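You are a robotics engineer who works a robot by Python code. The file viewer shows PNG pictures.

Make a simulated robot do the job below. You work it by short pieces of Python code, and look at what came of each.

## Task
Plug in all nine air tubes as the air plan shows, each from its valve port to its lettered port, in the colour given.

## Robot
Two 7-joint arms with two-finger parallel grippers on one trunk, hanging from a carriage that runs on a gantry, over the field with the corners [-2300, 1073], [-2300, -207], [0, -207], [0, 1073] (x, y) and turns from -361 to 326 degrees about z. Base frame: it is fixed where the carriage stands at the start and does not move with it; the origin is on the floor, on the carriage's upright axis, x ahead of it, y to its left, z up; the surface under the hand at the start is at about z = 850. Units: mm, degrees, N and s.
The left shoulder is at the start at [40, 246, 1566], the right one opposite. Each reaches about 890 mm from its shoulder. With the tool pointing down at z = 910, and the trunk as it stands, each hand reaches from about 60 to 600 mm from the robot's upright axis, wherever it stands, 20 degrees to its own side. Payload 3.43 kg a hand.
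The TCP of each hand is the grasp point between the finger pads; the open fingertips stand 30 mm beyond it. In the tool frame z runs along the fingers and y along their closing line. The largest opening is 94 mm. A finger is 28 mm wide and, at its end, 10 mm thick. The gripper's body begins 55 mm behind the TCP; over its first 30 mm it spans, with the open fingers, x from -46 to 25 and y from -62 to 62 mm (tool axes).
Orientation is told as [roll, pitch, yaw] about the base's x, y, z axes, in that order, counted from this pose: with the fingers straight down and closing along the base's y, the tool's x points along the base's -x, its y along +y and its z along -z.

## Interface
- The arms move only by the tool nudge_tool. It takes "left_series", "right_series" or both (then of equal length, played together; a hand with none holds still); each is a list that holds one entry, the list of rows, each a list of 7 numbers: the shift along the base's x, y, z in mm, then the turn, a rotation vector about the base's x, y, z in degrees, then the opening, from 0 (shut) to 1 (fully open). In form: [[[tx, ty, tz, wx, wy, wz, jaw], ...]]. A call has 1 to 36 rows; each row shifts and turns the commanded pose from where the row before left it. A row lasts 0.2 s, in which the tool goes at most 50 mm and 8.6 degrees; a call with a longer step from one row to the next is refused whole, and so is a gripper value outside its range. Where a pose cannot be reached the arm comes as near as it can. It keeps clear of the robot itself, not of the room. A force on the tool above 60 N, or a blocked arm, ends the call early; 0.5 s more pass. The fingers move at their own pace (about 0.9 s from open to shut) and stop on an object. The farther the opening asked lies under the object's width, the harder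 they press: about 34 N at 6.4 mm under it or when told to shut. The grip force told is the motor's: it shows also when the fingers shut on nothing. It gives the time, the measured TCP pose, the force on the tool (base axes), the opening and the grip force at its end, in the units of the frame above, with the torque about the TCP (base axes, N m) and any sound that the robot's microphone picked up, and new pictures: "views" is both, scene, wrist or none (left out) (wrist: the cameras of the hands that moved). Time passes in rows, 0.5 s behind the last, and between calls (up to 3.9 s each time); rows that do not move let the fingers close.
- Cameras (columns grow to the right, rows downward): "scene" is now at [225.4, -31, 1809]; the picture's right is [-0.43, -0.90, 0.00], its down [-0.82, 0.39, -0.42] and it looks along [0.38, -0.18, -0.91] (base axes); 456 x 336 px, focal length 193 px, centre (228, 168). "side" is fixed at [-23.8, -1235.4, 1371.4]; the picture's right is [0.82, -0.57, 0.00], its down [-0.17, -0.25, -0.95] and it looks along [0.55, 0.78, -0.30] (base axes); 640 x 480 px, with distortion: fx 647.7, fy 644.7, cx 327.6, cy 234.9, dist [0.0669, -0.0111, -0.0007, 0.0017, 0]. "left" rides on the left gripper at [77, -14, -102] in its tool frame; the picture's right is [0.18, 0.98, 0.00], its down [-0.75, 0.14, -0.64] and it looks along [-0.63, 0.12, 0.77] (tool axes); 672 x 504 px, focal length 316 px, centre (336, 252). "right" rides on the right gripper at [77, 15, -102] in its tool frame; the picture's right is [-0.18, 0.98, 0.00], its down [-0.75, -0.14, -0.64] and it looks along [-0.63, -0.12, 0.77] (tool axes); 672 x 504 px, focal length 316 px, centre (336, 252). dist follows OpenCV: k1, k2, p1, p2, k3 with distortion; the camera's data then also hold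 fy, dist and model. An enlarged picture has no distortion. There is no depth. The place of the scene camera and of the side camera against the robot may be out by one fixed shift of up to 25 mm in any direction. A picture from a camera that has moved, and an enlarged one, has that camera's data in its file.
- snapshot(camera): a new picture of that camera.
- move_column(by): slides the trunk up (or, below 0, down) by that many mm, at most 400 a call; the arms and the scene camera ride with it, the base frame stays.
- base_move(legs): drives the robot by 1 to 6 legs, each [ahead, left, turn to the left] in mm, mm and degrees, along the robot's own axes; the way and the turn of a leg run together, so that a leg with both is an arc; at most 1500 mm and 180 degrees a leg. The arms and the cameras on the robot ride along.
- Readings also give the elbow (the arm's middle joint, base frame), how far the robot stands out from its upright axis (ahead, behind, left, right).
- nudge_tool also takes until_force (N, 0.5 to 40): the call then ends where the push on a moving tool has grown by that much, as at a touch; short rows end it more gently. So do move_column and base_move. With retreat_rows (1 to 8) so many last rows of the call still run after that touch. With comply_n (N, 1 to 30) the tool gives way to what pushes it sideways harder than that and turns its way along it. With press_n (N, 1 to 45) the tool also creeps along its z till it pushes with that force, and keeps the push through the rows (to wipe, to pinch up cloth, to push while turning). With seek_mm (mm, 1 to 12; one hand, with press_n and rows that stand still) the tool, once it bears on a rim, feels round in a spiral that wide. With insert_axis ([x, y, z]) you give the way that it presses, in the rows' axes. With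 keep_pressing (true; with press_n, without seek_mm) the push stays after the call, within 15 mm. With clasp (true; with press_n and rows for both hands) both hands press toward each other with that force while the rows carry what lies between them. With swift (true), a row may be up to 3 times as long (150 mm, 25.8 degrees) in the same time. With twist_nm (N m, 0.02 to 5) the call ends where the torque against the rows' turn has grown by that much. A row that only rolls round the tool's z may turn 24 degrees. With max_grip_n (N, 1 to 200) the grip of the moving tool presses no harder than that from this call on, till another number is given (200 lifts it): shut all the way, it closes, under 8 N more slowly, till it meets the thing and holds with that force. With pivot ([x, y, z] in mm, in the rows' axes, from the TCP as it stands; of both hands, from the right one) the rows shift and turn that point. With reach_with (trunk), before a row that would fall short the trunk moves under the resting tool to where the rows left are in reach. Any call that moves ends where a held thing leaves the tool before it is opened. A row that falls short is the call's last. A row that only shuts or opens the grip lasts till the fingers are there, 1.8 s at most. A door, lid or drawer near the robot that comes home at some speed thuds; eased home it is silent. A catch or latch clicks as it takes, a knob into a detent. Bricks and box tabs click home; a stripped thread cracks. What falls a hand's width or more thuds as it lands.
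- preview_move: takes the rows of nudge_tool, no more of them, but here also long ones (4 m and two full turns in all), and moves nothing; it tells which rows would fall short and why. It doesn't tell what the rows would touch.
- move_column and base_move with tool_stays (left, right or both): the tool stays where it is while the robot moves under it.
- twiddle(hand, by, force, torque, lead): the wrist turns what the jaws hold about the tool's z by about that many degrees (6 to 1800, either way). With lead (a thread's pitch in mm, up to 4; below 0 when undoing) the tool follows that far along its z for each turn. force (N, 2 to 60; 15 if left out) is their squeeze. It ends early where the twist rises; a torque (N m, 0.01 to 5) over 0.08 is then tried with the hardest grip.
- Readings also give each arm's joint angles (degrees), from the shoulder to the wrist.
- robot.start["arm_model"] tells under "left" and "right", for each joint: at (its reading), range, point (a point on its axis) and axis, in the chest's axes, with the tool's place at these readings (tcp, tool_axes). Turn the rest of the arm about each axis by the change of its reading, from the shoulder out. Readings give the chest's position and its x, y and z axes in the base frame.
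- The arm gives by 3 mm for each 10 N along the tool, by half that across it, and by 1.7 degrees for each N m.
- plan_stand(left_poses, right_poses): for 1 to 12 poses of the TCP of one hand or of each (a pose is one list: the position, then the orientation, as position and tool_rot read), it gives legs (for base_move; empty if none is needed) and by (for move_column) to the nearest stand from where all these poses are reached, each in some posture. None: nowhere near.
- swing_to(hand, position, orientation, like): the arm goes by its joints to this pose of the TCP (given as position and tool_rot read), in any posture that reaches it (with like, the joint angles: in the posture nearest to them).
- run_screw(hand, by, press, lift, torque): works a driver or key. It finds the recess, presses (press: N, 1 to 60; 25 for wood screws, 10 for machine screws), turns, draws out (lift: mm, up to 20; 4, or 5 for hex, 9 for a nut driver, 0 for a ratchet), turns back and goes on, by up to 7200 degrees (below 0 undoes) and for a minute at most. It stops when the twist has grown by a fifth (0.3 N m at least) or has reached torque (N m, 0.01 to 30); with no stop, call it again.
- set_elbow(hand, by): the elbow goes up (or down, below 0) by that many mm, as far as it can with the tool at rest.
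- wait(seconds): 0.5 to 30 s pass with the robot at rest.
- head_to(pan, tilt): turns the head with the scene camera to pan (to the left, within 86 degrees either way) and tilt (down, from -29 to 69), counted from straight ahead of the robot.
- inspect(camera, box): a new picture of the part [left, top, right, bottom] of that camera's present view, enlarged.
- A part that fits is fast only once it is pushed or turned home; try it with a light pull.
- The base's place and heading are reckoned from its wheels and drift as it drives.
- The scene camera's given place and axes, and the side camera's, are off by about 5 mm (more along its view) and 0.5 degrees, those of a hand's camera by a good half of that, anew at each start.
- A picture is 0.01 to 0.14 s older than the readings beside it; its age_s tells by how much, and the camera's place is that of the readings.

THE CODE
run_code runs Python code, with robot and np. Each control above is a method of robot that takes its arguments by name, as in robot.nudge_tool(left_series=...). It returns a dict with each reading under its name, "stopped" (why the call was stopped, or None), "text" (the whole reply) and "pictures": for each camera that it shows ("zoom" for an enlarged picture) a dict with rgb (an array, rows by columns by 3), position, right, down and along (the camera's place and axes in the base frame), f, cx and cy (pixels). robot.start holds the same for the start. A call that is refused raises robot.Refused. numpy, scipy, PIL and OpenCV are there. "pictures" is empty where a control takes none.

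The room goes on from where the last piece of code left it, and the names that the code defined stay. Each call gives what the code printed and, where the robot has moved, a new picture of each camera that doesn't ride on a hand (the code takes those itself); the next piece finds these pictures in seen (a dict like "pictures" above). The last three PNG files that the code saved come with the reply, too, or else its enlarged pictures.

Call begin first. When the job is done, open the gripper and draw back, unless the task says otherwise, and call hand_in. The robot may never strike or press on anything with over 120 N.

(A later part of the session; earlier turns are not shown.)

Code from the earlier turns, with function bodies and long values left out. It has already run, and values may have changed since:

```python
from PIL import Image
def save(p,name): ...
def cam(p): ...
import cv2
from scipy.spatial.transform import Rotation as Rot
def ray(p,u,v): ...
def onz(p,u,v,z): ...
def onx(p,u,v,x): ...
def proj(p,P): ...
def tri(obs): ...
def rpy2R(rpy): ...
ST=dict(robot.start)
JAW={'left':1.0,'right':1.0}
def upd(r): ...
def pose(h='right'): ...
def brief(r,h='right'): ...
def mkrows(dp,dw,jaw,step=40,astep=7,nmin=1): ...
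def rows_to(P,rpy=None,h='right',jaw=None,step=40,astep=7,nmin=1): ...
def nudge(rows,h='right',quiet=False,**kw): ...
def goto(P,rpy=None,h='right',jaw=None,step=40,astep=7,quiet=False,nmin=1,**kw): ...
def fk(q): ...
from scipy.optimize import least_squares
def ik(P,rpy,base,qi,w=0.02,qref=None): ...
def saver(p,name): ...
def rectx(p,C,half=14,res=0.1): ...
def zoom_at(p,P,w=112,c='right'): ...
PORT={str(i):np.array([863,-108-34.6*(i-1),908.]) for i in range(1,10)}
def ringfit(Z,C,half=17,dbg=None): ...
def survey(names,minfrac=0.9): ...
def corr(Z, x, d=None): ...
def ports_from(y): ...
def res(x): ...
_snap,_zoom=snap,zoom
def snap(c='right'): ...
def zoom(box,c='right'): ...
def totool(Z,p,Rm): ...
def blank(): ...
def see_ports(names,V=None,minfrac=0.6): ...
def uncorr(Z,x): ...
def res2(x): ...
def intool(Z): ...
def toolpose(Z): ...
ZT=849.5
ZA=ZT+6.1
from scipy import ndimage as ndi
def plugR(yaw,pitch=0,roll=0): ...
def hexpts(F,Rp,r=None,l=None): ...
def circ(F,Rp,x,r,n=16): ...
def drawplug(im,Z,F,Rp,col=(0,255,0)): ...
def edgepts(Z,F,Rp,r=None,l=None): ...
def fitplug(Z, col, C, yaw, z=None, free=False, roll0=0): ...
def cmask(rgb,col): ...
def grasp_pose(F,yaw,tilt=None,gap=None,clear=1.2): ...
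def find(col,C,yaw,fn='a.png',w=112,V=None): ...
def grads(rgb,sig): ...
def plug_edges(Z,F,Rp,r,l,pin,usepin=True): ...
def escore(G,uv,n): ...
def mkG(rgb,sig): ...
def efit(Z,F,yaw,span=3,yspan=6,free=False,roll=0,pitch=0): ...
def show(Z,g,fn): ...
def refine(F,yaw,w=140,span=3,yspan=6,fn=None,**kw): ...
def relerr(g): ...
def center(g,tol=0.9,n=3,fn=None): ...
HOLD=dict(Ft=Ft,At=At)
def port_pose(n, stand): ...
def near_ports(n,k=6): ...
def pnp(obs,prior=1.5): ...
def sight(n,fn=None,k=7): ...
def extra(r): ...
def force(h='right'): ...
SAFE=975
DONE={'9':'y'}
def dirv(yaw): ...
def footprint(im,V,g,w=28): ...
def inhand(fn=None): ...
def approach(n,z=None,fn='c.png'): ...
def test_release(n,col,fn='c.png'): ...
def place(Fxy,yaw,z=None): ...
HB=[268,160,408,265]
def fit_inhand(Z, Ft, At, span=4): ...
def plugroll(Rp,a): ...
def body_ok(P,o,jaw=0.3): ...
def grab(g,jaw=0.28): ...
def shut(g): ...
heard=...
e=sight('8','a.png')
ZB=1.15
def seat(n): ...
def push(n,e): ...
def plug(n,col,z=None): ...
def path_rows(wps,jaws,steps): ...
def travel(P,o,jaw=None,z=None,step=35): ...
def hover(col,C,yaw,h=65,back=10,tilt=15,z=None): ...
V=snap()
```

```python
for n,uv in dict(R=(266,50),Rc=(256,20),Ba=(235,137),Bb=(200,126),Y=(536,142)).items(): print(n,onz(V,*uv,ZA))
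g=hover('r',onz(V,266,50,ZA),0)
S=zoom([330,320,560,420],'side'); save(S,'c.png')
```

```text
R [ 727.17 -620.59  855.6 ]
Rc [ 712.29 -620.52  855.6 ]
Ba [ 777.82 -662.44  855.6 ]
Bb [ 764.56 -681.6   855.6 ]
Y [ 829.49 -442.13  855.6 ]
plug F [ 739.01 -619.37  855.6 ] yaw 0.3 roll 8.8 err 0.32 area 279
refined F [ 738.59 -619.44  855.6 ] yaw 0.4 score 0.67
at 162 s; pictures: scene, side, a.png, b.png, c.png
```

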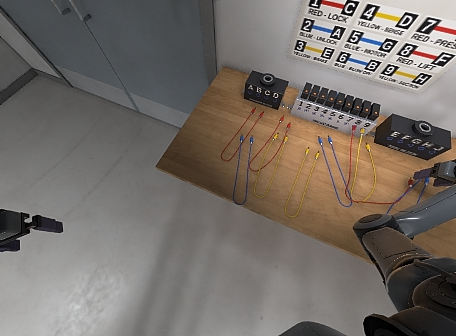

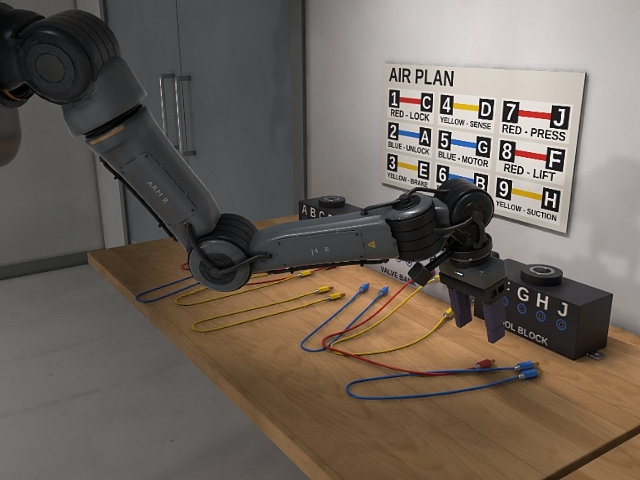

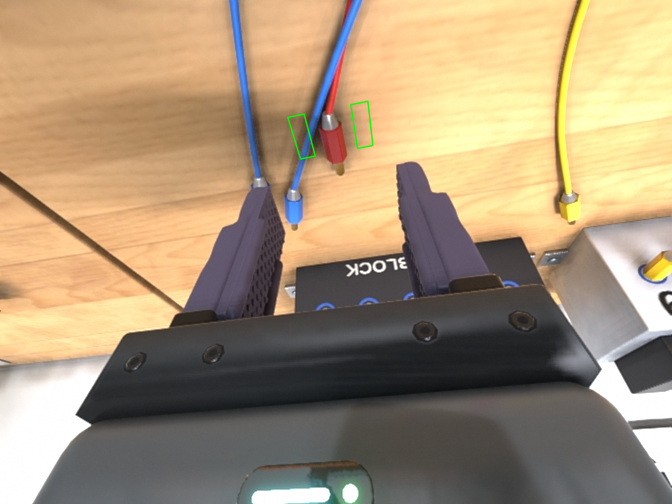

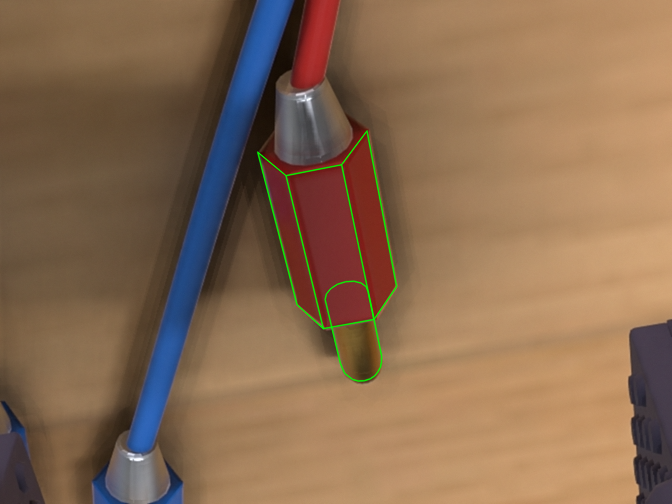

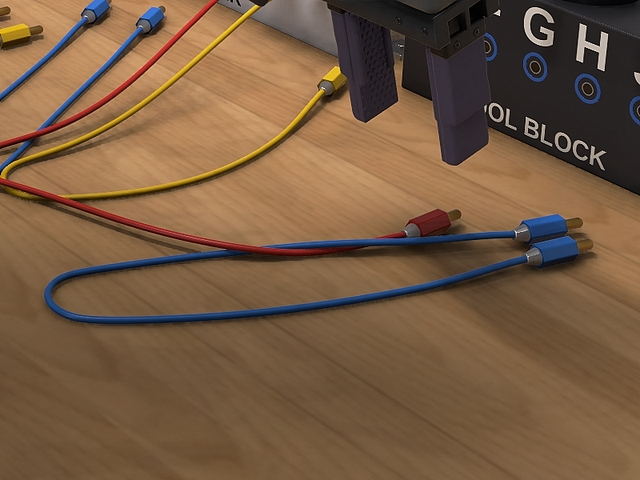

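```python
def curbase(): 
    x,y,h=ST['robot x, y, heading']; return (ST['chest position'][0],ST['chest position'][1],h,ST['chest position'][2])
for cz in (1340,1280):
  b=curbase()[:3]+(cz,)
  for P,t in [([695,-205,881],8),([847,-177,931],8),([847,-497,931],8),([847,-577,931],8),([847,-617,931],8),([847,-657,931],12),([847,-107,931],8),([790,-80,881],8)]:
    q,e,el=ik(P,[0,-t,0],b,[20,25,50,70,-10,-90,5]); print(cz,P,q.round(0),round(e,1),el.round(0))
g=hover('y',[702,-207],0,tilt=18)
```

```text
1340 [695, -205, 881] [ 11.  10.  32.  88.  -3. -95.  20.] 0.0 [ 325. -311. 1020.]
1340 [847, -177, 931] [ 40.  26.  24.  48.  -1. -86.  16.] 0.0 [ 471. -272. 1128.]
1340 [847, -497, 931] [ 24.  42.  58.  46. -13. -85.  -4.] 0.0 [ 471. -407. 1133.]
1340 [847, -577, 931] [ 24.  53.  61.  29. -11. -78. -12.] 0.0 [ 488. -450. 1179.]
1340 [847, -617, 931] [ 32.  62.  59.  10.  -0. -69. -26.] 3.2 [ 504. -469. 1232.]
1340 [847, -657, 931] [ 26.  63.  68.  10.  -0. -64. -31.] 8.1 [ 495. -487. 1232.]
1340 [847, -107, 931] [ 49.  24.  16.  36.   2. -81.  20.] 0.0 [ 484. -234. 1160.]
1340 [790, -80, 881] [ 38.  17.  16.  48.   4. -82.  23.] 0.0 [ 437. -234. 1105.]
1280 [695, -205, 881] [  13.   10.   33.   95.   -5. -104.   20.] 0.0 [ 336. -304.  964.]
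1280 [847, -177, 931] [ 41.  26.  25.  56.  -3. -95.  18.] 0.0 [ 474. -272. 1072.]
1280 [847, -497, 931] [ 26.  42.  59.  54. -14. -94.  -4.] 0.0 [ 475. -403. 1076.]
1280 [847, -577, 931] [ 24.  51.  64.  41. -14. -89. -10.] 0.0 [ 485. -446. 1111.]
1280 [847, -617, 931] [ 25.  58.  64.  30. -12. -84. -15.] 0.0 [ 492. -469. 1143.]
1280 [847, -657, 931] [ 23.  62.  69.  23. -10. -77. -21.] 0.1 [ 491. -489. 1164.]
1280 [847, -107, 931] [ 48.  24.  16.  46.  -0. -91.  21.] 0.0 [ 483. -238. 1097.]
1280 [790, -80, 881] [ 37.  18.  16.  58.   1. -92.  25.] 0.0 [ 438. -238. 1044.]
plug F [ 707.54 -207.18  855.6 ] yaw -2.2 roll 8.2 err 0.34 area 292
refined F [ 707.22 -207.29  855.6 ] yaw -2.3 score 0.66
at 165 s; pictures: scene, side, a.png, b.png
```

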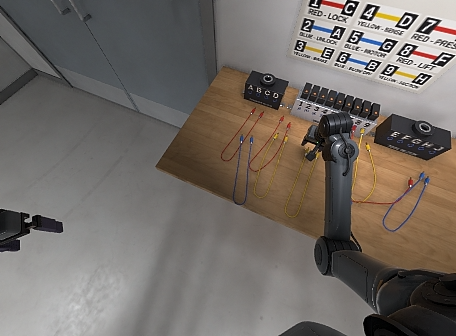

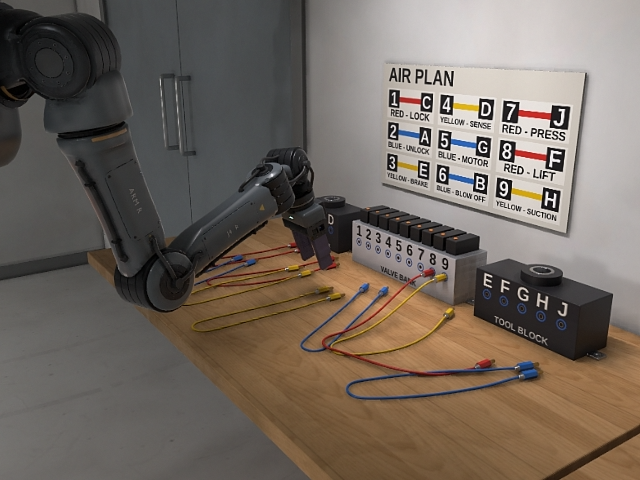

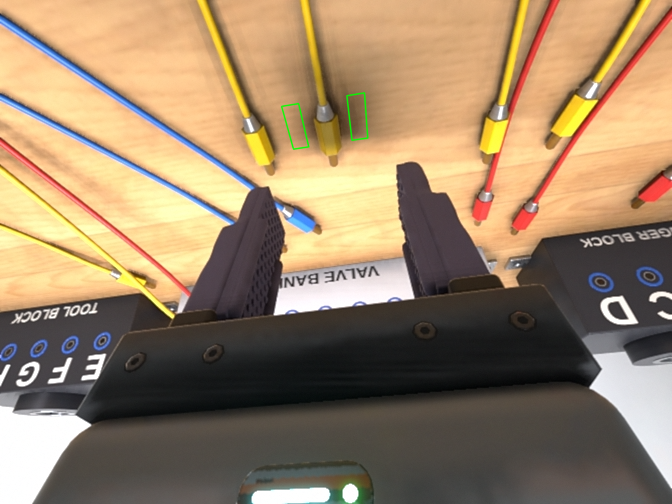

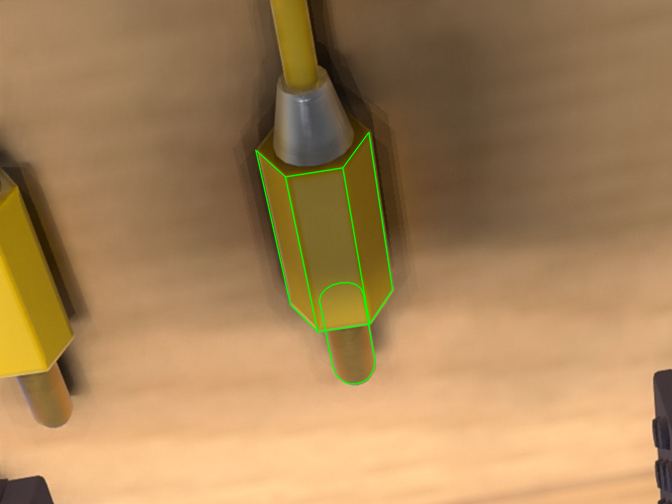

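```python
def shut(g):
    r=nudge([[0,0,-0.8,0,0,0,JAW['right']],[0,0,0,0,0,0,0]],quiet=True)
    if r['right_finger_force']<25: r=nudge([[0,0,0,0,0,0,0]],quiet=True)
    Z=zoom(HB); p,Rm=toolpose(Z); F=g['F'].copy()
    low=(p+Rm@np.array([14,0,30]))[2]; print('  shut',r['right_contact_force'],'low corner z %.1f'%low)
    F[2]=low+6.0   # the fingertips rest on the table
    Ft=Rm.T@(F-p); At=Rm.T@g['R'][:,0]; Ft[1]=0; At[1]=0; At/=np.linalg.norm(At)
    x,s_=fit_inhand(Z,Ft,At); Ft=Ft+At*x[0]; HOLD.update(Ft=Ft,At=At)
    r=nudge([[0,0,5,0,0,0,0]]*2+[[0,0,10,0,0,0,0]]*2,quiet=True)
    x2,s2=fit_inhand(zoom(HB),Ft,At,2)
    gap=(Ft+At*x2[0]/2-np.array([-14,0,30]))@At; HOLD['w']=r['right_grip_width']
    print('held: width',r['right_grip_width'],'Ft',Ft,'gap %.1f'%gap,'fit',x,round(s_,2),'after lift',x2,round(s2,2),extra(r))
    inhand('a.png')
    if not 11.8<r['right_grip_width']<14.5 or gap<0.5 or abs(x2[0])>1.8: raise RuntimeError('odd grasp')
GAP=4.2
grab(g); plug('3','y',z=930)
```

```text
refined F [ 707.01 -208.33  855.6 ] yaw -2.3 score 0.72
refined F [ 707.58 -207.31  855.6 ] yaw -2.5 score 0.70
  touch [0.0, -0.2, 0.2] off [ 1.73 -0.42 -0.7 ]
refined F [ 708.28 -208.46  855.6 ] yaw -1.8 score 0.72
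  touch [0.8, -0.7, 0.2] off [ 0.64  0.41 -0.98]
  shut [0.7, 0.0, 0.5] low corner z 851.1
held: width 12.4 Ft [-16.95   0.    28.18] gap 3.1 fit [-1.95 -0.25 -7.09] 0.62 after lift [0.93 0.35 0.25] 0.7 []
  rings {'2': 1.0, '1': 1.0, '5': 1.0, '6': 1.0, '7': 1.0} shift [-0.2   1.47  0.45] e 0.4 port-tip [8.63 1.21 0.41] axis [ 1. -0.  0.]
  rings {'2': 0.82, '1': 1.0, '5': 1.0, '6': 1.0, '7': 1.0} shift [1.15 1.78 0.68] e 0.9 port-tip [-0.6  -1.08  2.09] axis [ 1. -0. -0.]
  rings {'2': 0.91, '1': 1.0, '5': 1.0, '6': 1.0, '7': 1.0} shift [-1.73 -0.5   0.97] e 0.7 port-tip [-0.51  0.04  1.1 ] axis [ 1. -0.  0.]
   [(1.6, -0.0, 2.0, 2.0), (4.1, -4.0, 3.0, 3.0), (8.4, -3.0, 0.0, 1.0), (8.8, -7.0, 1.0, 2.0), (8.9, -10.0, -1.0, 2.0), (9.2, -10.0, -0.0, 2.0)] ['heard: snap']
  rings {'2': 1.0, '1': 1.0, '5': 1.0, '6': 1.0, '7': 1.0} shift [0.38 1.6  0.74] e 0.6 port-tip [-14.29   0.12   1.06] axis [ 1.   -0.   -0.02]
  seated with [-17.9  -1.8   3.5]
  rings {'2': 1.0, '1': 1.0, '5': 1.0, '6': 1.0, '7': 1.0} shift [0.01 0.5  0.58] e 1.0 port-tip [-14.24   0.14   0.5 ] axis [ 1.   -0.   -0.01]
  pull [ 3.9  0.4 -8.2]
released 3 [] None
at 200 s; pictures: scene, side, a.png, b.png, c.png
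```

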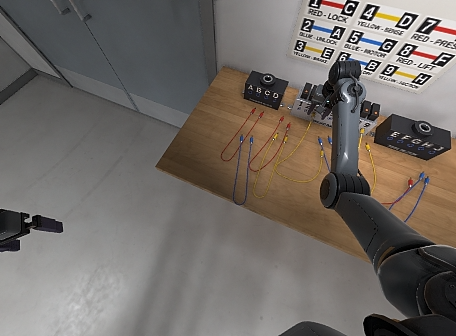

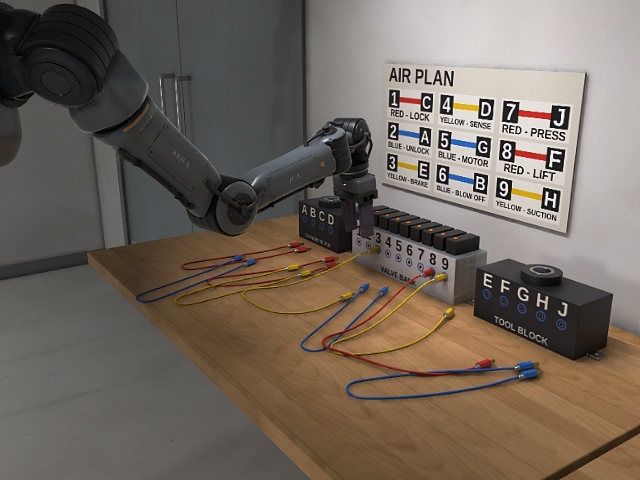

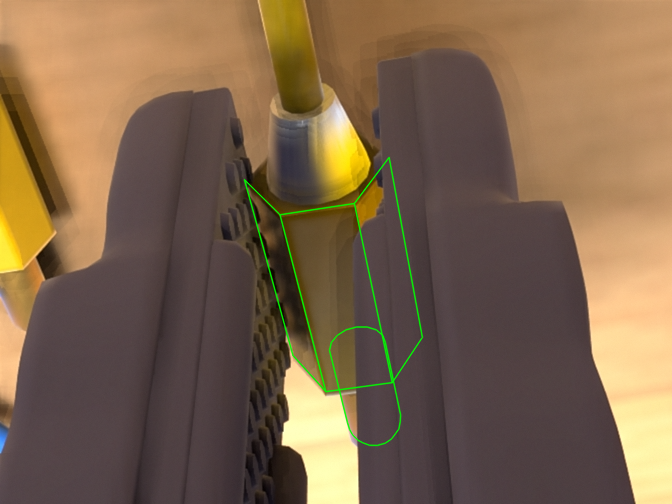

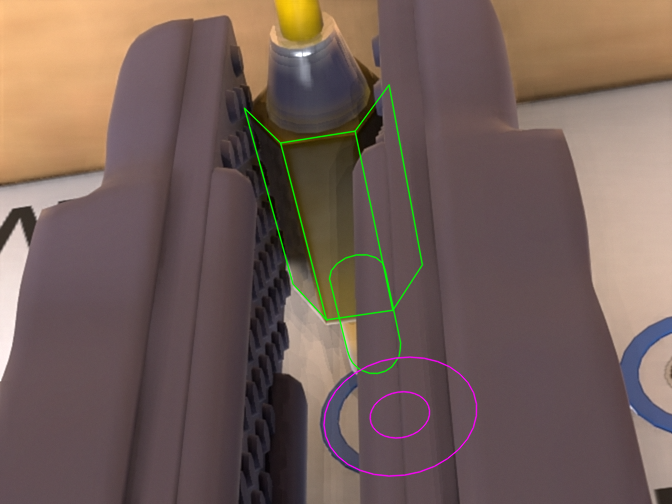

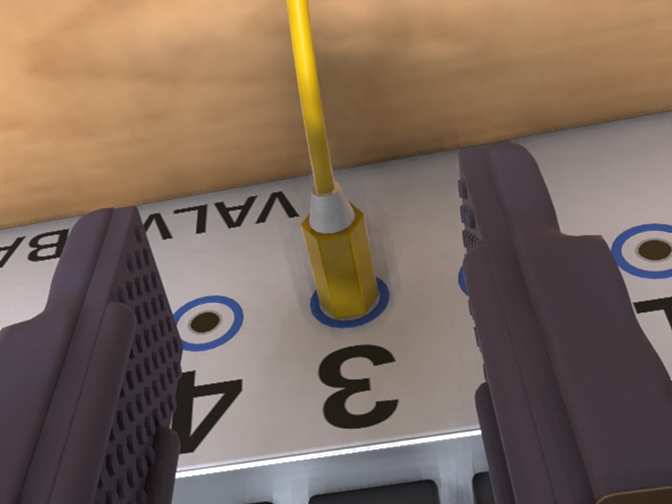

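```python
Zs=_zoom([280,180,630,400],'side')
px={'1':(146,150),'2':(163,157),'4':(199,173),'5':(219,180),'6':(239,189),'7':(260,197),'E':(381,247),'F':(412,260),'G':(446,274),'H':(480,288),'J':(516,303)}
ob=[(Zs,n,np.array(uv)+.5) for n,uv in px.items()]
so=least_squares(lambda x:np.r_[np.concatenate([proj(corr(Z_,x),PORT[n])-uv for Z_,n,uv in ob]),x[:3]/15,x[3:]/0.4],np.zeros(6)); CS=so.x; print(CS,np.std(so.fun[:-6]))
for n,uv in dict(A=(46,110),B=(61,116),C=(77,122),D=(94,129)).items(): print(n,onx(corr(Zs,CS),*uv,867.2))
def topmap(fn='c.png',x0=380,x1=900,y0=-760,y1=220,res=1.0,z=None):
    boxes=[[l,t,l+200,t+150] for l in(100,260,420) for t in(200,320)]
    X,Y=np.meshgrid(np.arange(x1,x0,-res),np.arange(y1,y0,-res),indexing='ij'); P=np.stack([X,Y,np.full_like(X,(z or 854),dtype=float)],-1)
    out=np.zeros(X.shape+(3,),np.uint8)
    for b in boxes:
        Z=corr(_zoom(b,'side'),CS); uv=(proj(Z,P)-.5).astype(np.float32); H,W=Z['rgb'].shape[:2]
        im=cv2.remap(np.asarray(Z['rgb']).astype(np.uint8),uv[...,0],uv[...,1],cv2.INTER_LINEAR)
        ok=(uv[...,0]>0)&(uv[...,0]<W-1)&(uv[...,1]>0)&(uv[...,1]<H-1); out[ok]=np.clip(im[ok]*1.35,0,255)
    for x in range(int(np.ceil(x0/100))*100,x1,100):
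        v=int((x1-x)/res); cv2.putText(out,str(x),(2,v+4),0,.4,(255,255,255),1)
        for y in range(int(np.ceil(y0/100))*100,y1,100): cv2.drawMarker(out,(int((y1-y)/res),v),(255,255,255),0,5,1)
    for y in range(int(np.ceil(y0/100))*100,y1,100): cv2.putText(out,str(y),(int((y1-y)/res)-14,out.shape[0]-4),0,.4,(255,255,255),1)
    Image.fromarray(out).save(fn)
def test_release(n,col,fn='c.png'):
    F=force()
    for i in range(8):
        if F[0]>3: break
        dx=-np.clip((4.5-F[0])/3.2,1,4); dz=np.clip(dx*0.15+F[2]/8,-1.2,0.8)
        r=nudge([[dx,0,dz,0,0,0,0]],quiet=True); F=force()
        if extra(r): print(extra(r))
    e=sight(n); print('  pull',F)
    if F[0]<=3 or e[0]>-12.5: raise RuntimeError('not fast')
    nudge([[1,0,0,0,0,0,0]],quiet=True); nudge([[0,0,0,0,0,0,0.23]],quiet=True)
    r=nudge([[-2,0,10,0,0,0,0.23]]*4+[[-15,0,3,0,-2,0,0.5]]*2,quiet=True); DONE[n]=col; print('released',n,extra(r),r['stopped'])
    V=snap(); save(zoom_at(V,PORT[n]-[15,0,0],224),fn)
topmap()
```

```text
[  9.95   1.31 -11.12   0.05   0.12   0.03] 0.36823039686507847
A [867.2  126.37 903.7 ]
B [867.2   88.05 904.02]
C [867.2   48.64 904.92]
D [867.2    8.34 904.97]
at 200 s; pictures: c.png
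```

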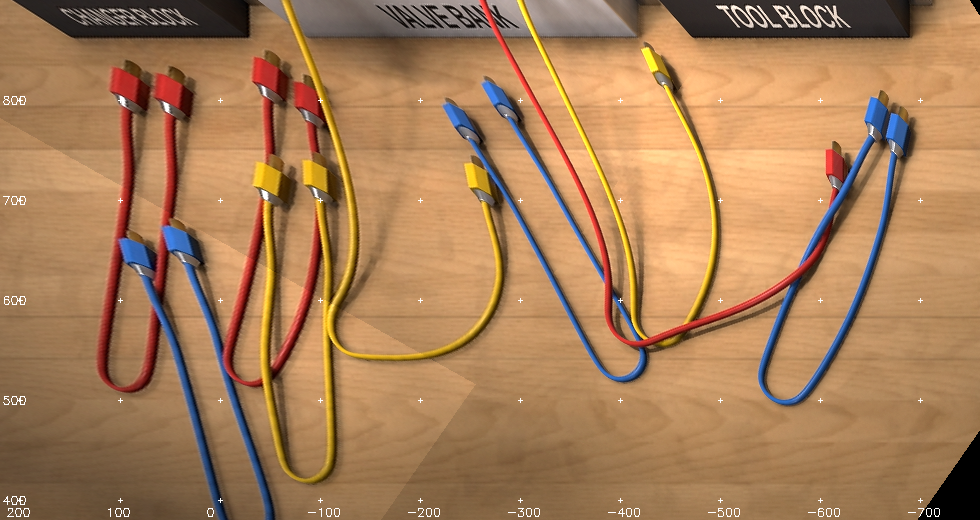

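```python
for n,y in zip('ABCD',(127.5,87.5,47.5,7.5)): PORT[n]=np.array([867.2,y,905.])
g=hover('y',[718,-262],12,tilt=18)
```

```text
plug F [ 723.65 -264.95  855.6 ] yaw 11.6 roll 10.4 err 0.33 area 291
refined F [ 723.49 -265.19  855.6 ] yaw 10.8 score 0.73
at 202 s; pictures: scene, side, a.png, b.png
```

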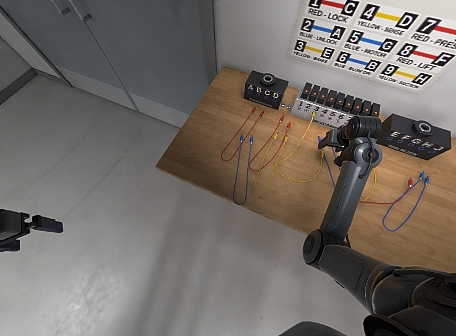

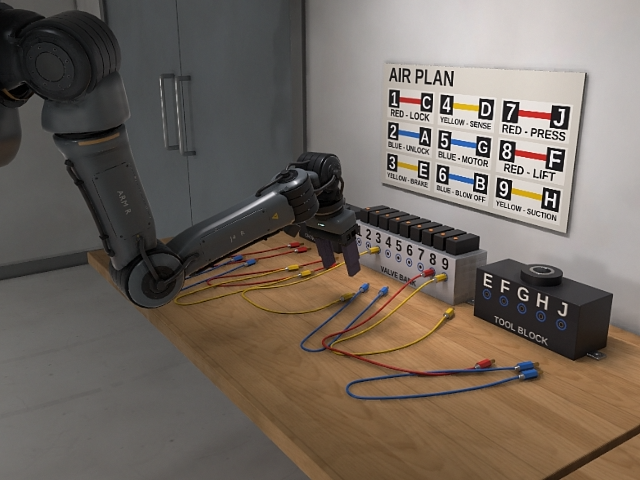

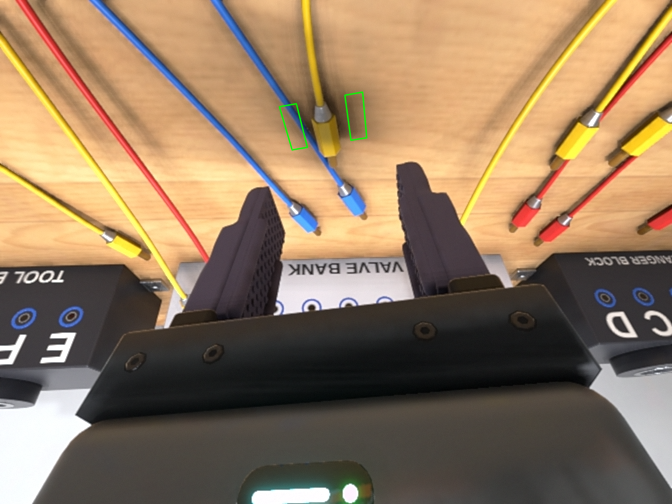

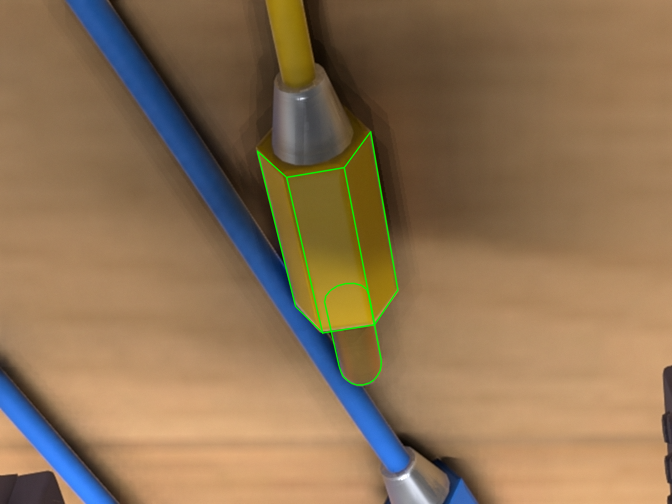

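```python
def pinch(Pxy,yaw,open_=0.15,tilt=6,fn='a.png',z=None):
    t=np.radians(tilt); P=np.array([Pxy[0],Pxy[1],ZT+0.5+30*np.cos(t)+14*np.sin(t)])-dirv(yaw)*30*np.sin(t); o=[0,-tilt,yaw]
    rows=path_rows([(P+[0,0,20],o)],[open_],[12]); rows+=[[0,0,0,0,0,0,open_]]*2
    r=nudge(rows,until_force=5,quiet=True)
    if r['stopped']: brief(r); raise RuntimeError('touch')
    d=P-pose()[0]
    r=nudge(mkrows(d+[0,0,4],[0,0,0],open_,4)+[[0,0,-1,0,0,0,open_]]*9,until_force=3,quiet=True); print('pinch at',r['right_position'],'want',P,bool(r['stopped']))
    save(zoom([238,110,438,260]),fn)
    r=nudge([[0,0,0,0,0,0,0]],quiet=True); print('width',r['right_grip_width'],r['right_finger_force'])
def drag(d,dyaw=0,lift=4,open_=0.15,step=8):
    rows=mkrows([0,0,lift],[0,0,0],0,6)+mkrows([d[0],d[1],0],[0,0,dyaw],0,step,5)+mkrows([0,0,-lift+1],[0,0,0],0,5)
    r=nudge(rows,until_force=6,quiet=True); print('drag',r['right_grip_width'],extra(r))
    nudge([[0,0,0,0,0,0,open_]],quiet=True); nudge([[0,0,10,0,0,0,open_]]*2+[[0,0,20,0,-3,0,open_]]*2,quiet=True)
V=snap(); print(onz(V,*proj(V,g['F']-dirv(g['yaw'])*50),854))
pinch((g['F']-dirv(9.5)*50)[:2],8)
drag([8,45],-8)
g=hover('y',[720,-226],2,tilt=18)
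```

```text
[ 675.22 -274.58  854.  ]
pinch at [672.2, -273.6, 881.5] want [ 671.07 -273.88  881.3 ] True
width 2.5 33.5
drag 2.5 []
plug F [ 758.74 -241.71  855.6 ] yaw 17.6 roll -0.4 err 0.35 area 201
refined F [ 757.89 -241.86  855.6 ] yaw 18.3 score 0.72
at 215 s; pictures: scene, side, a.png, b.png
```

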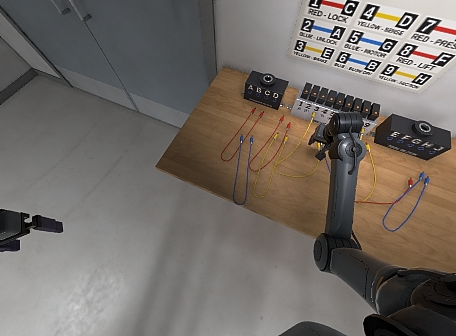

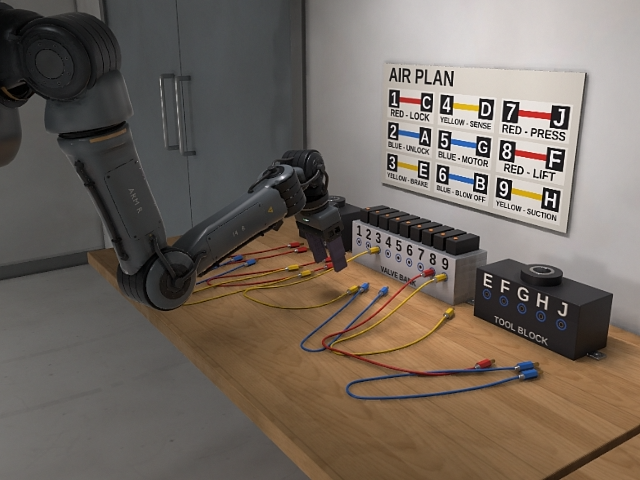

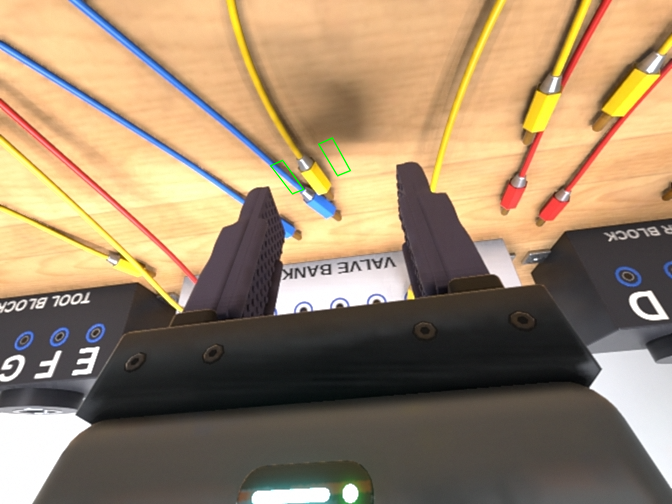

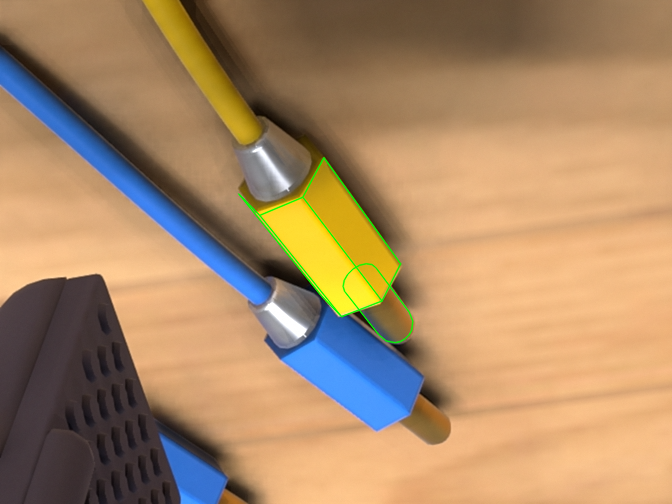

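```python
def trace(V,col,F,yaw,dist=(40,50,60,70)):
    # follow the tube back from a plug
    m=cmask(V['rgb'],col).astype(np.float32); p=np.array(F,float)-dirv(yaw)*34; pts=[p]; a=yaw; s_=34
    while s_<max(dist):
        best=[]
        for da in np.arange(-40,41,2):
            q=p-dirv(a+da)*5; q[2]=854.5; u,v=proj(V,q)-.5
            best.append((ndi.map_coordinates(m,[[v],[u]],order=1)[0],da))
        w=np.array([b[0] for b in best]); 
        if w.sum()<1: break
        da=np.sum(w*np.array([b[1] for b in best]))/w.sum(); p=p-dirv(a+da)*5; a=a+0.4*da; pts.append(p); s_+=5
    return np.array(pts)
V=snap(); T=trace(V,'y',g['F'],g['yaw']); print(T)
d=T[2]-T[6]; ya=np.degrees(np.arctan2(d[1],d[0])); print(T[4],ya)
pinch(T[4][:2],ya)
```

```text
[[ 725.61 -252.55  855.6 ]
 [ 720.8  -253.9   855.6 ]
 [ 716.01 -255.31  855.6 ]
 [ 711.17 -256.58  855.6 ]
 [ 706.32 -257.79  855.6 ]
 [ 701.41 -258.75  855.6 ]
 [ 696.56 -259.97  855.6 ]
 [ 691.6  -260.61  855.6 ]
 [ 686.67 -261.41  855.6 ]]
[ 706.32 -257.79  855.6 ] 13.47576841707894
pinch at [702.2, -259.6, 881.2] want [ 703.27 -258.52  881.3 ] True
width 3.1 33.9
at 221 s; pictures: scene, side, a.png
```

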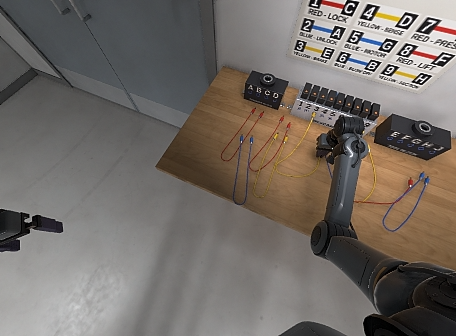

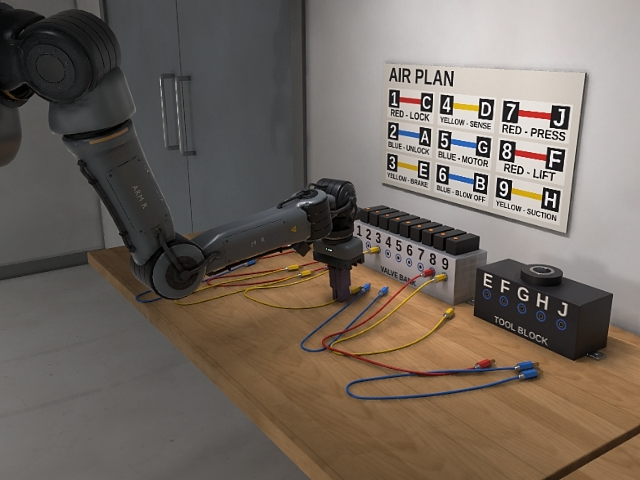

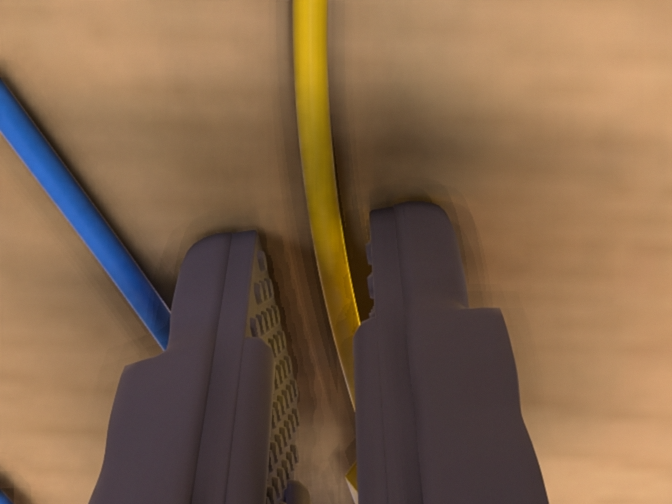

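```python
def carry_down(Pxy,yaw,z=935,tilt=6,open_=0.15):
    t=np.radians(tilt); P=np.array([Pxy[0],Pxy[1],ZT+2+30*np.cos(t)+14*np.sin(t)])-dirv(yaw)*30*np.sin(t); o=[0,-tilt,yaw]
    travel(P+[0,0,12],o,z=z,step=20); print('carried',ST['right_grip_width'])
    goto(P,o,step=4,until_force=4,quiet=True)
    nudge([[0,0,0,0,0,0,open_]],quiet=True); nudge([[0,0,10,0,0,0,open_]]*2+[[0,0,20,0,-3,0,open_]]*2,quiet=True)
carry_down([745,-545],-10)
g=hover('y',[787,-552],-8,tilt=15)
topmap()
```

```text
carried 3.1
plug F [ 787.03 -576.32  855.6 ] yaw -46.7 roll 0.7 err 0.21 area 307
refined F [ 786.58 -575.79  855.6 ] yaw -46.7 score 0.66
at 230 s; pictures: scene, side, a.png, b.png, c.png
```

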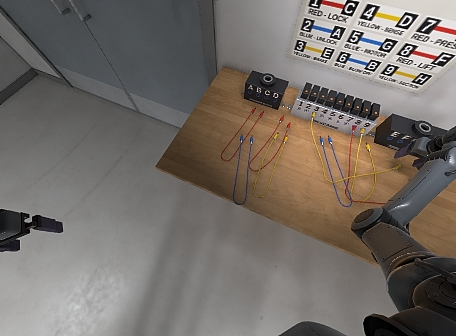

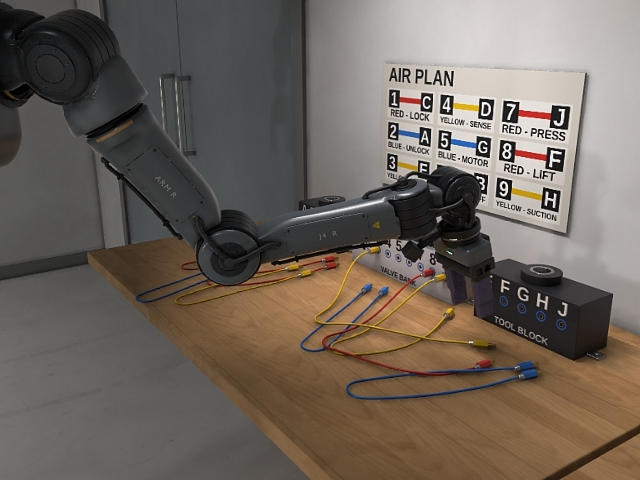

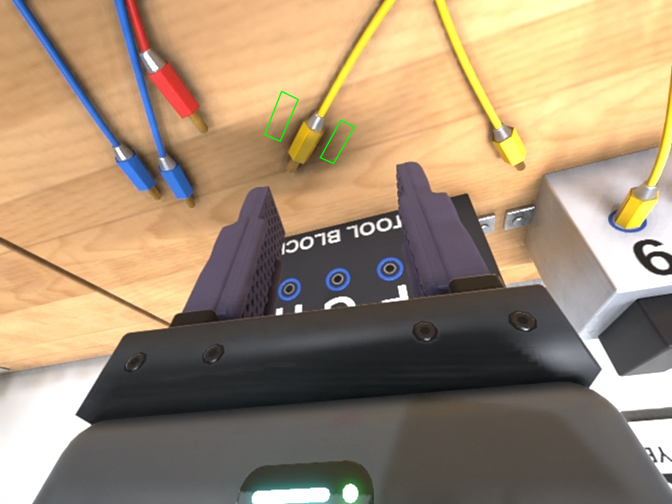

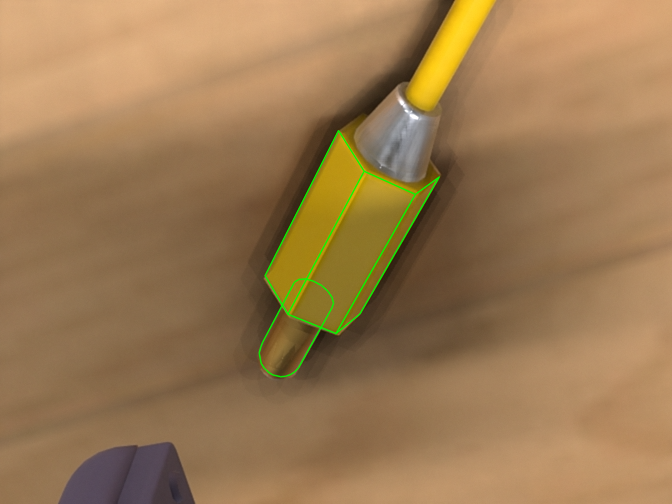

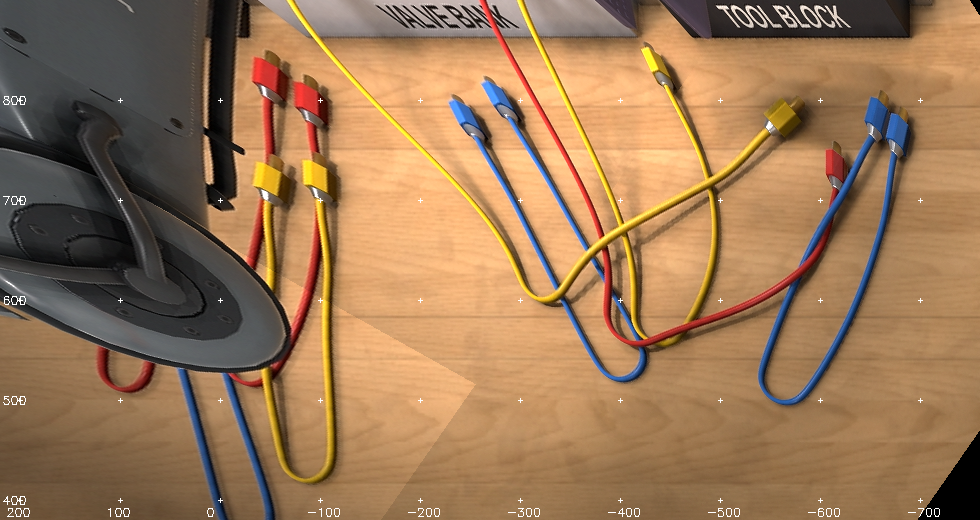

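```python
P,o=grasp_pose(g['F'],g['yaw']); 
print(robot.preview_move(right_series=[rows_to(P,o)])['text'])
goto(P+[0,0,50],o,jaw=0.4,quiet=True)
grab(g); plug('E','y',z=935)
```

```text
every row is in reach
refined F [ 788.38 -574.62  855.6 ] yaw -46.9 score 0.69
refined F [ 786.59 -575.04  855.6 ] yaw -46.8 score 0.70
  touch [-1.0, -0.4, -0.1] off [-0.46  0.48  0.17]
  shut [-0.2, -0.1, 3.1] low corner z 850.7
held: width 12.1 Ft [-16.88   0.    28.23] gap 2.6 fit [-0.9   0.31 -1.8 ] 0.64 after lift [-0.05  0.32 -0.97] 0.6 []
  rings {'G': 1.0, '9': 0.68, 'H': 1.0, '8': 0.63, 'J': 1.0} shift [-0.8   0.99 -0.24] e 1.8 port-tip [7.34 1.33 0.54] axis [ 1. -0. -0.]
  rings {'G': 1.0, '9': 0.67, 'H': 1.0, '8': 0.61, 'J': 1.0} shift [-0.6   0.6   0.69] e 0.2 port-tip [1.77 0.56 1.29] axis [ 1. -0. -0.]
   [(3.1, -2.0, -1.0, 1.0), (3.9, -5.0, 1.0, 1.0), (7.5, -3.0, -1.0, 1.0), (6.9, -6.0, 1.0, 4.0), (8.4, -8.0, -1.0, 1.0), (9.8, -12.0, 0.0, 3.0)] ['heard: snap']
  rings {'F': 0.56, 'G': 1.0, '9': 0.63, 'H': 1.0, 'J': 1.0} shift [0.04 0.45 0.84] e 0.2 port-tip [-14.57   0.08   1.49] axis [ 1.   -0.   -0.02]
  seated with [-18.2   0.7   4.6]
  rings {'F': 0.56, 'G': 1.0, '9': 0.64, 'H': 1.0, 'J': 1.0} shift [-0.62  0.07  1.07] e 0.2 port-tip [-14.51   0.12   1.17] axis [ 1. -0. -0.]
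  pull [ 4.2 -2.3 -6.3]
released E [] None
at 264 s; pictures: scene, side, a.png, b.png, c.png
```

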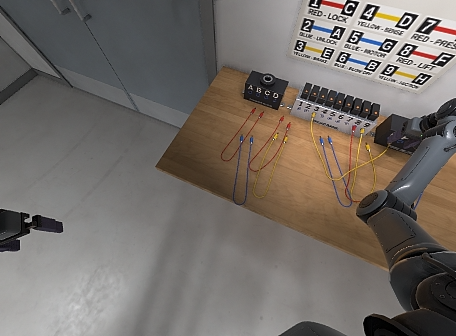

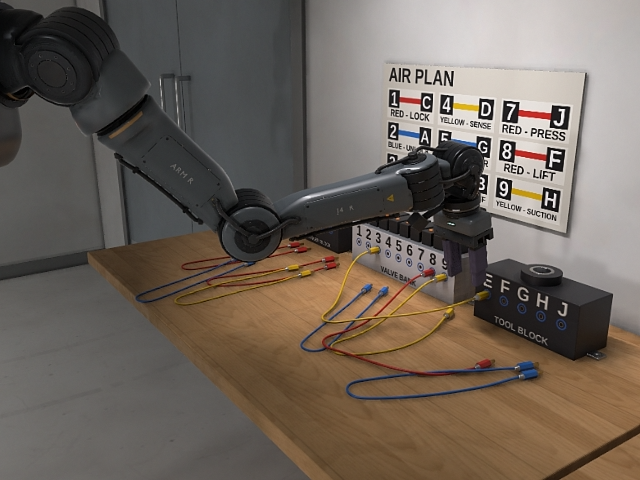

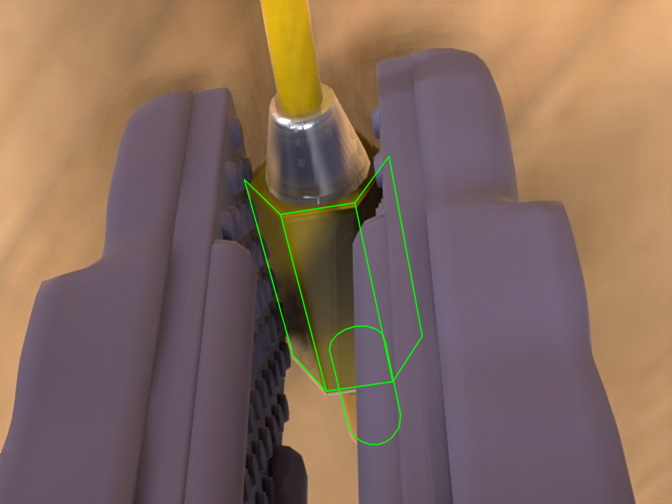

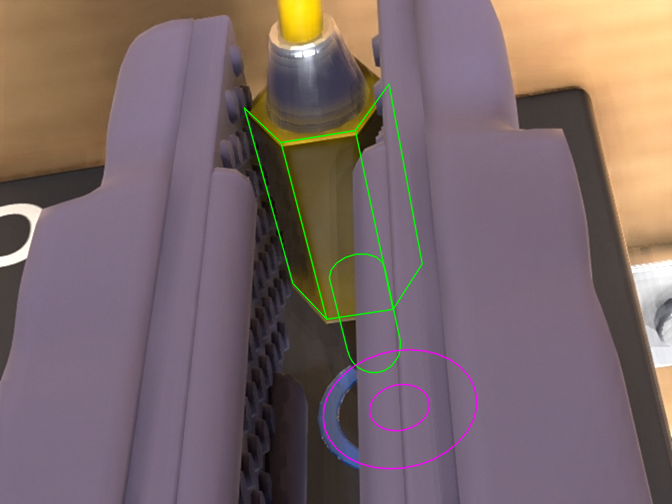

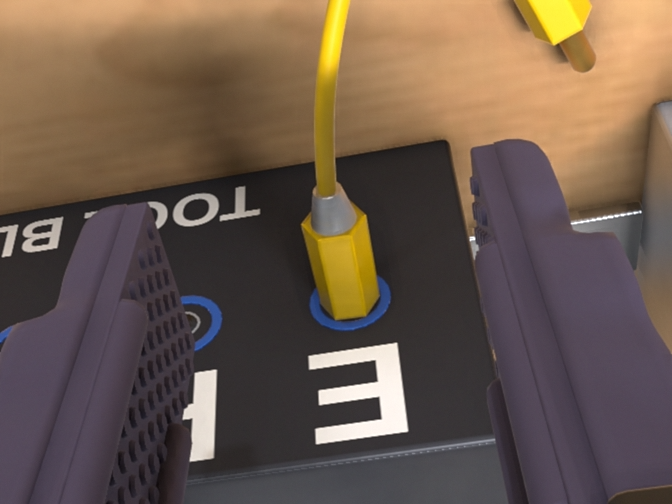

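```python
g=hover('b',[795,-283],29,tilt=15)
```

```text
plug F [ 805.47 -280.15  855.6 ] yaw 29.1 roll 10.9 err 0.35 area 279
refined F [ 805.2 -280.4  855.6] yaw 29.3 score 0.66
at 266 s; pictures: scene, side, a.png, b.png
```

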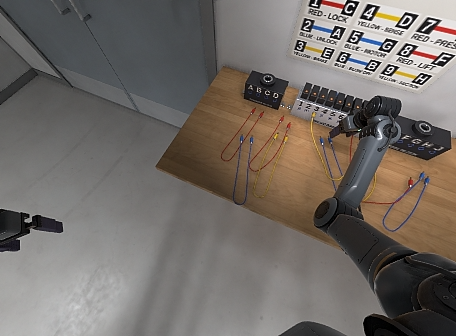

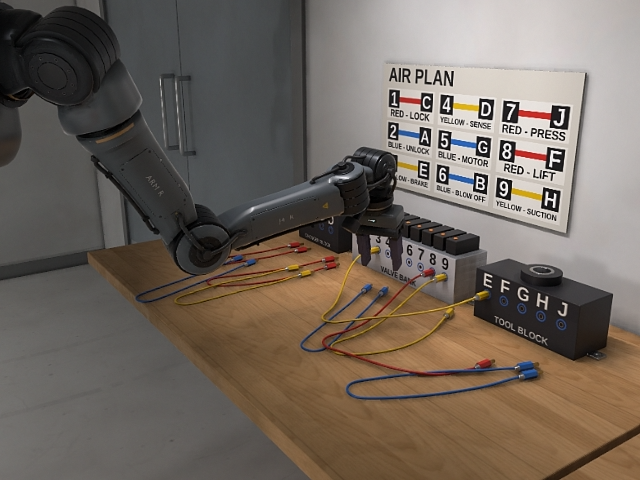

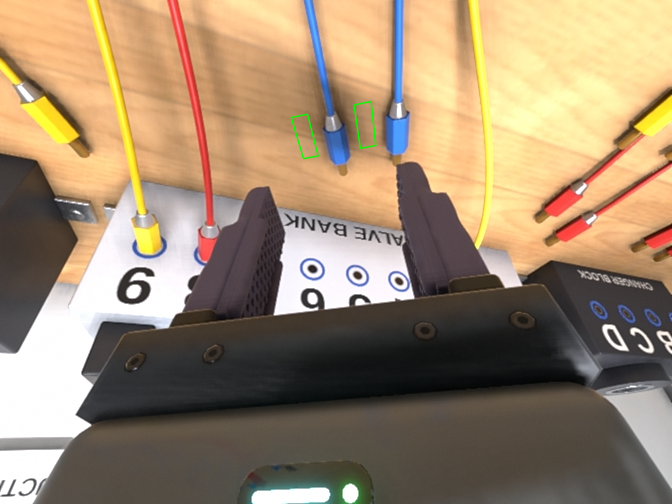

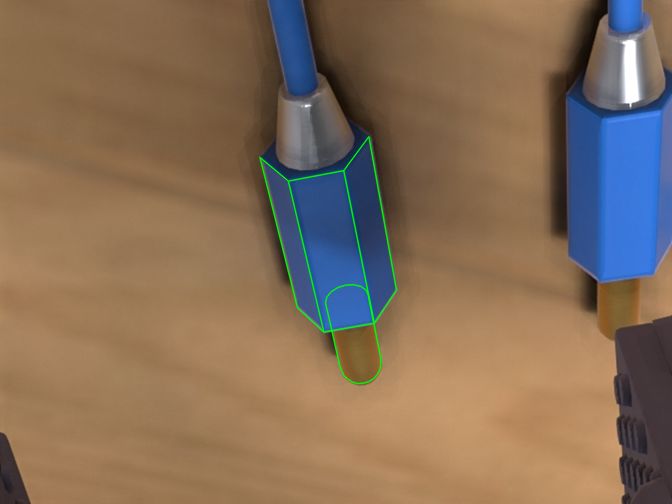

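```python
_grab=grab
def grab(g,jaw=0.28):
    P,o=grasp_pose(g['F'],g['yaw'],clear=0)
    rows=path_rows([([P[0],P[1],max(P[2]+55,pose()[0][2]-10)],[0,-12,o[2]])],[jaw],[15])+[[0,0,0,0,0,0,jaw]]*2
    r=nudge(rows,quiet=True)
    return _grab(g,jaw)
grab(g); plug('6','b',z=930)
g=hover('b',[778,-243],29,tilt=15)
```

```text
refined F [ 806.61 -279.71  855.6 ] yaw 29.1 score 0.68
refined F [ 806.81 -278.08  855.6 ] yaw 29.7 score 0.64
  touch [-0.5, 0.4, -0.5] off [ 0.59 -0.83 -1.38]
  shut [-0.1, 0.2, 2.7] low corner z 850.4
held: width 12.2 Ft [-15.68   0.    28.05] gap 1.0 fit [-3.18 -0.56 -3.82] 0.6 after lift [-0.78  0.5   0.69] 0.58 []
  rings {'5': 0.76, '4': 1.0, '8': 0.58, '3': 0.64, '9': 0.58} shift [-1.12  0.48 -0.23] e 0.2 port-tip [ 7.46 -1.98  1.57] axis [ 1. -0. -0.]
  rings {'5': 0.81, '4': 1.0, '8': 0.58, '3': 0.67, '9': 0.58} shift [-0.11  0.96  0.39] e 0.3 port-tip [ 7.13 -0.87  1.67] axis [ 1.  0. -0.]
  rings {'5': 1.0, '4': 1.0, '8': 0.58, '3': 0.66, '9': 0.58} shift [ 0.46  0.25 -0.02] e 0.1 port-tip [0.02 0.37 0.4 ] axis [ 1.  0. -0.]
   [(6.9, -6.0, 1.0, 3.0), (7.8, -9.0, 0.0, 4.0), (9.5, -11.0, 0.0, 2.0), (13.8, -9.0, 0.0, -2.0), (12.6, -11.0, 0.0, 1.0), (12.8, -18.0, -0.0, 5.0)] []
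  rings {'5': 1.0, '4': 1.0, '8': 0.59, '3': 0.66, '9': 0.59} shift [0.89 0.65 0.84] e 0.4 port-tip [-13.72   0.15   0.63] axis [ 1.    0.   -0.02]
  rings {'5': 1.0, '4': 1.0, '8': 0.58, '3': 0.66, '9': 0.58} shift [0.89 0.65 0.85] e 0.3 port-tip [-13.72   0.14   0.64] axis [ 1.    0.   -0.02]
Traceback (most recent call last):
  File "code50", line 8, in <module>
    grab(g); plug('6','b',z=930)
             ~~~~^^^^^^^^^^^^^^^
  File "code38", line 31, in plug
    if not ok: sight(n,'c.png'); raise RuntimeError('no snap')
                                 ^^^^^^^^^^^^^^^^^^^^^^^^^^^^^
RuntimeError: no snap
at 291 s; pictures: scene, side, a.png, b.png, c.png
```

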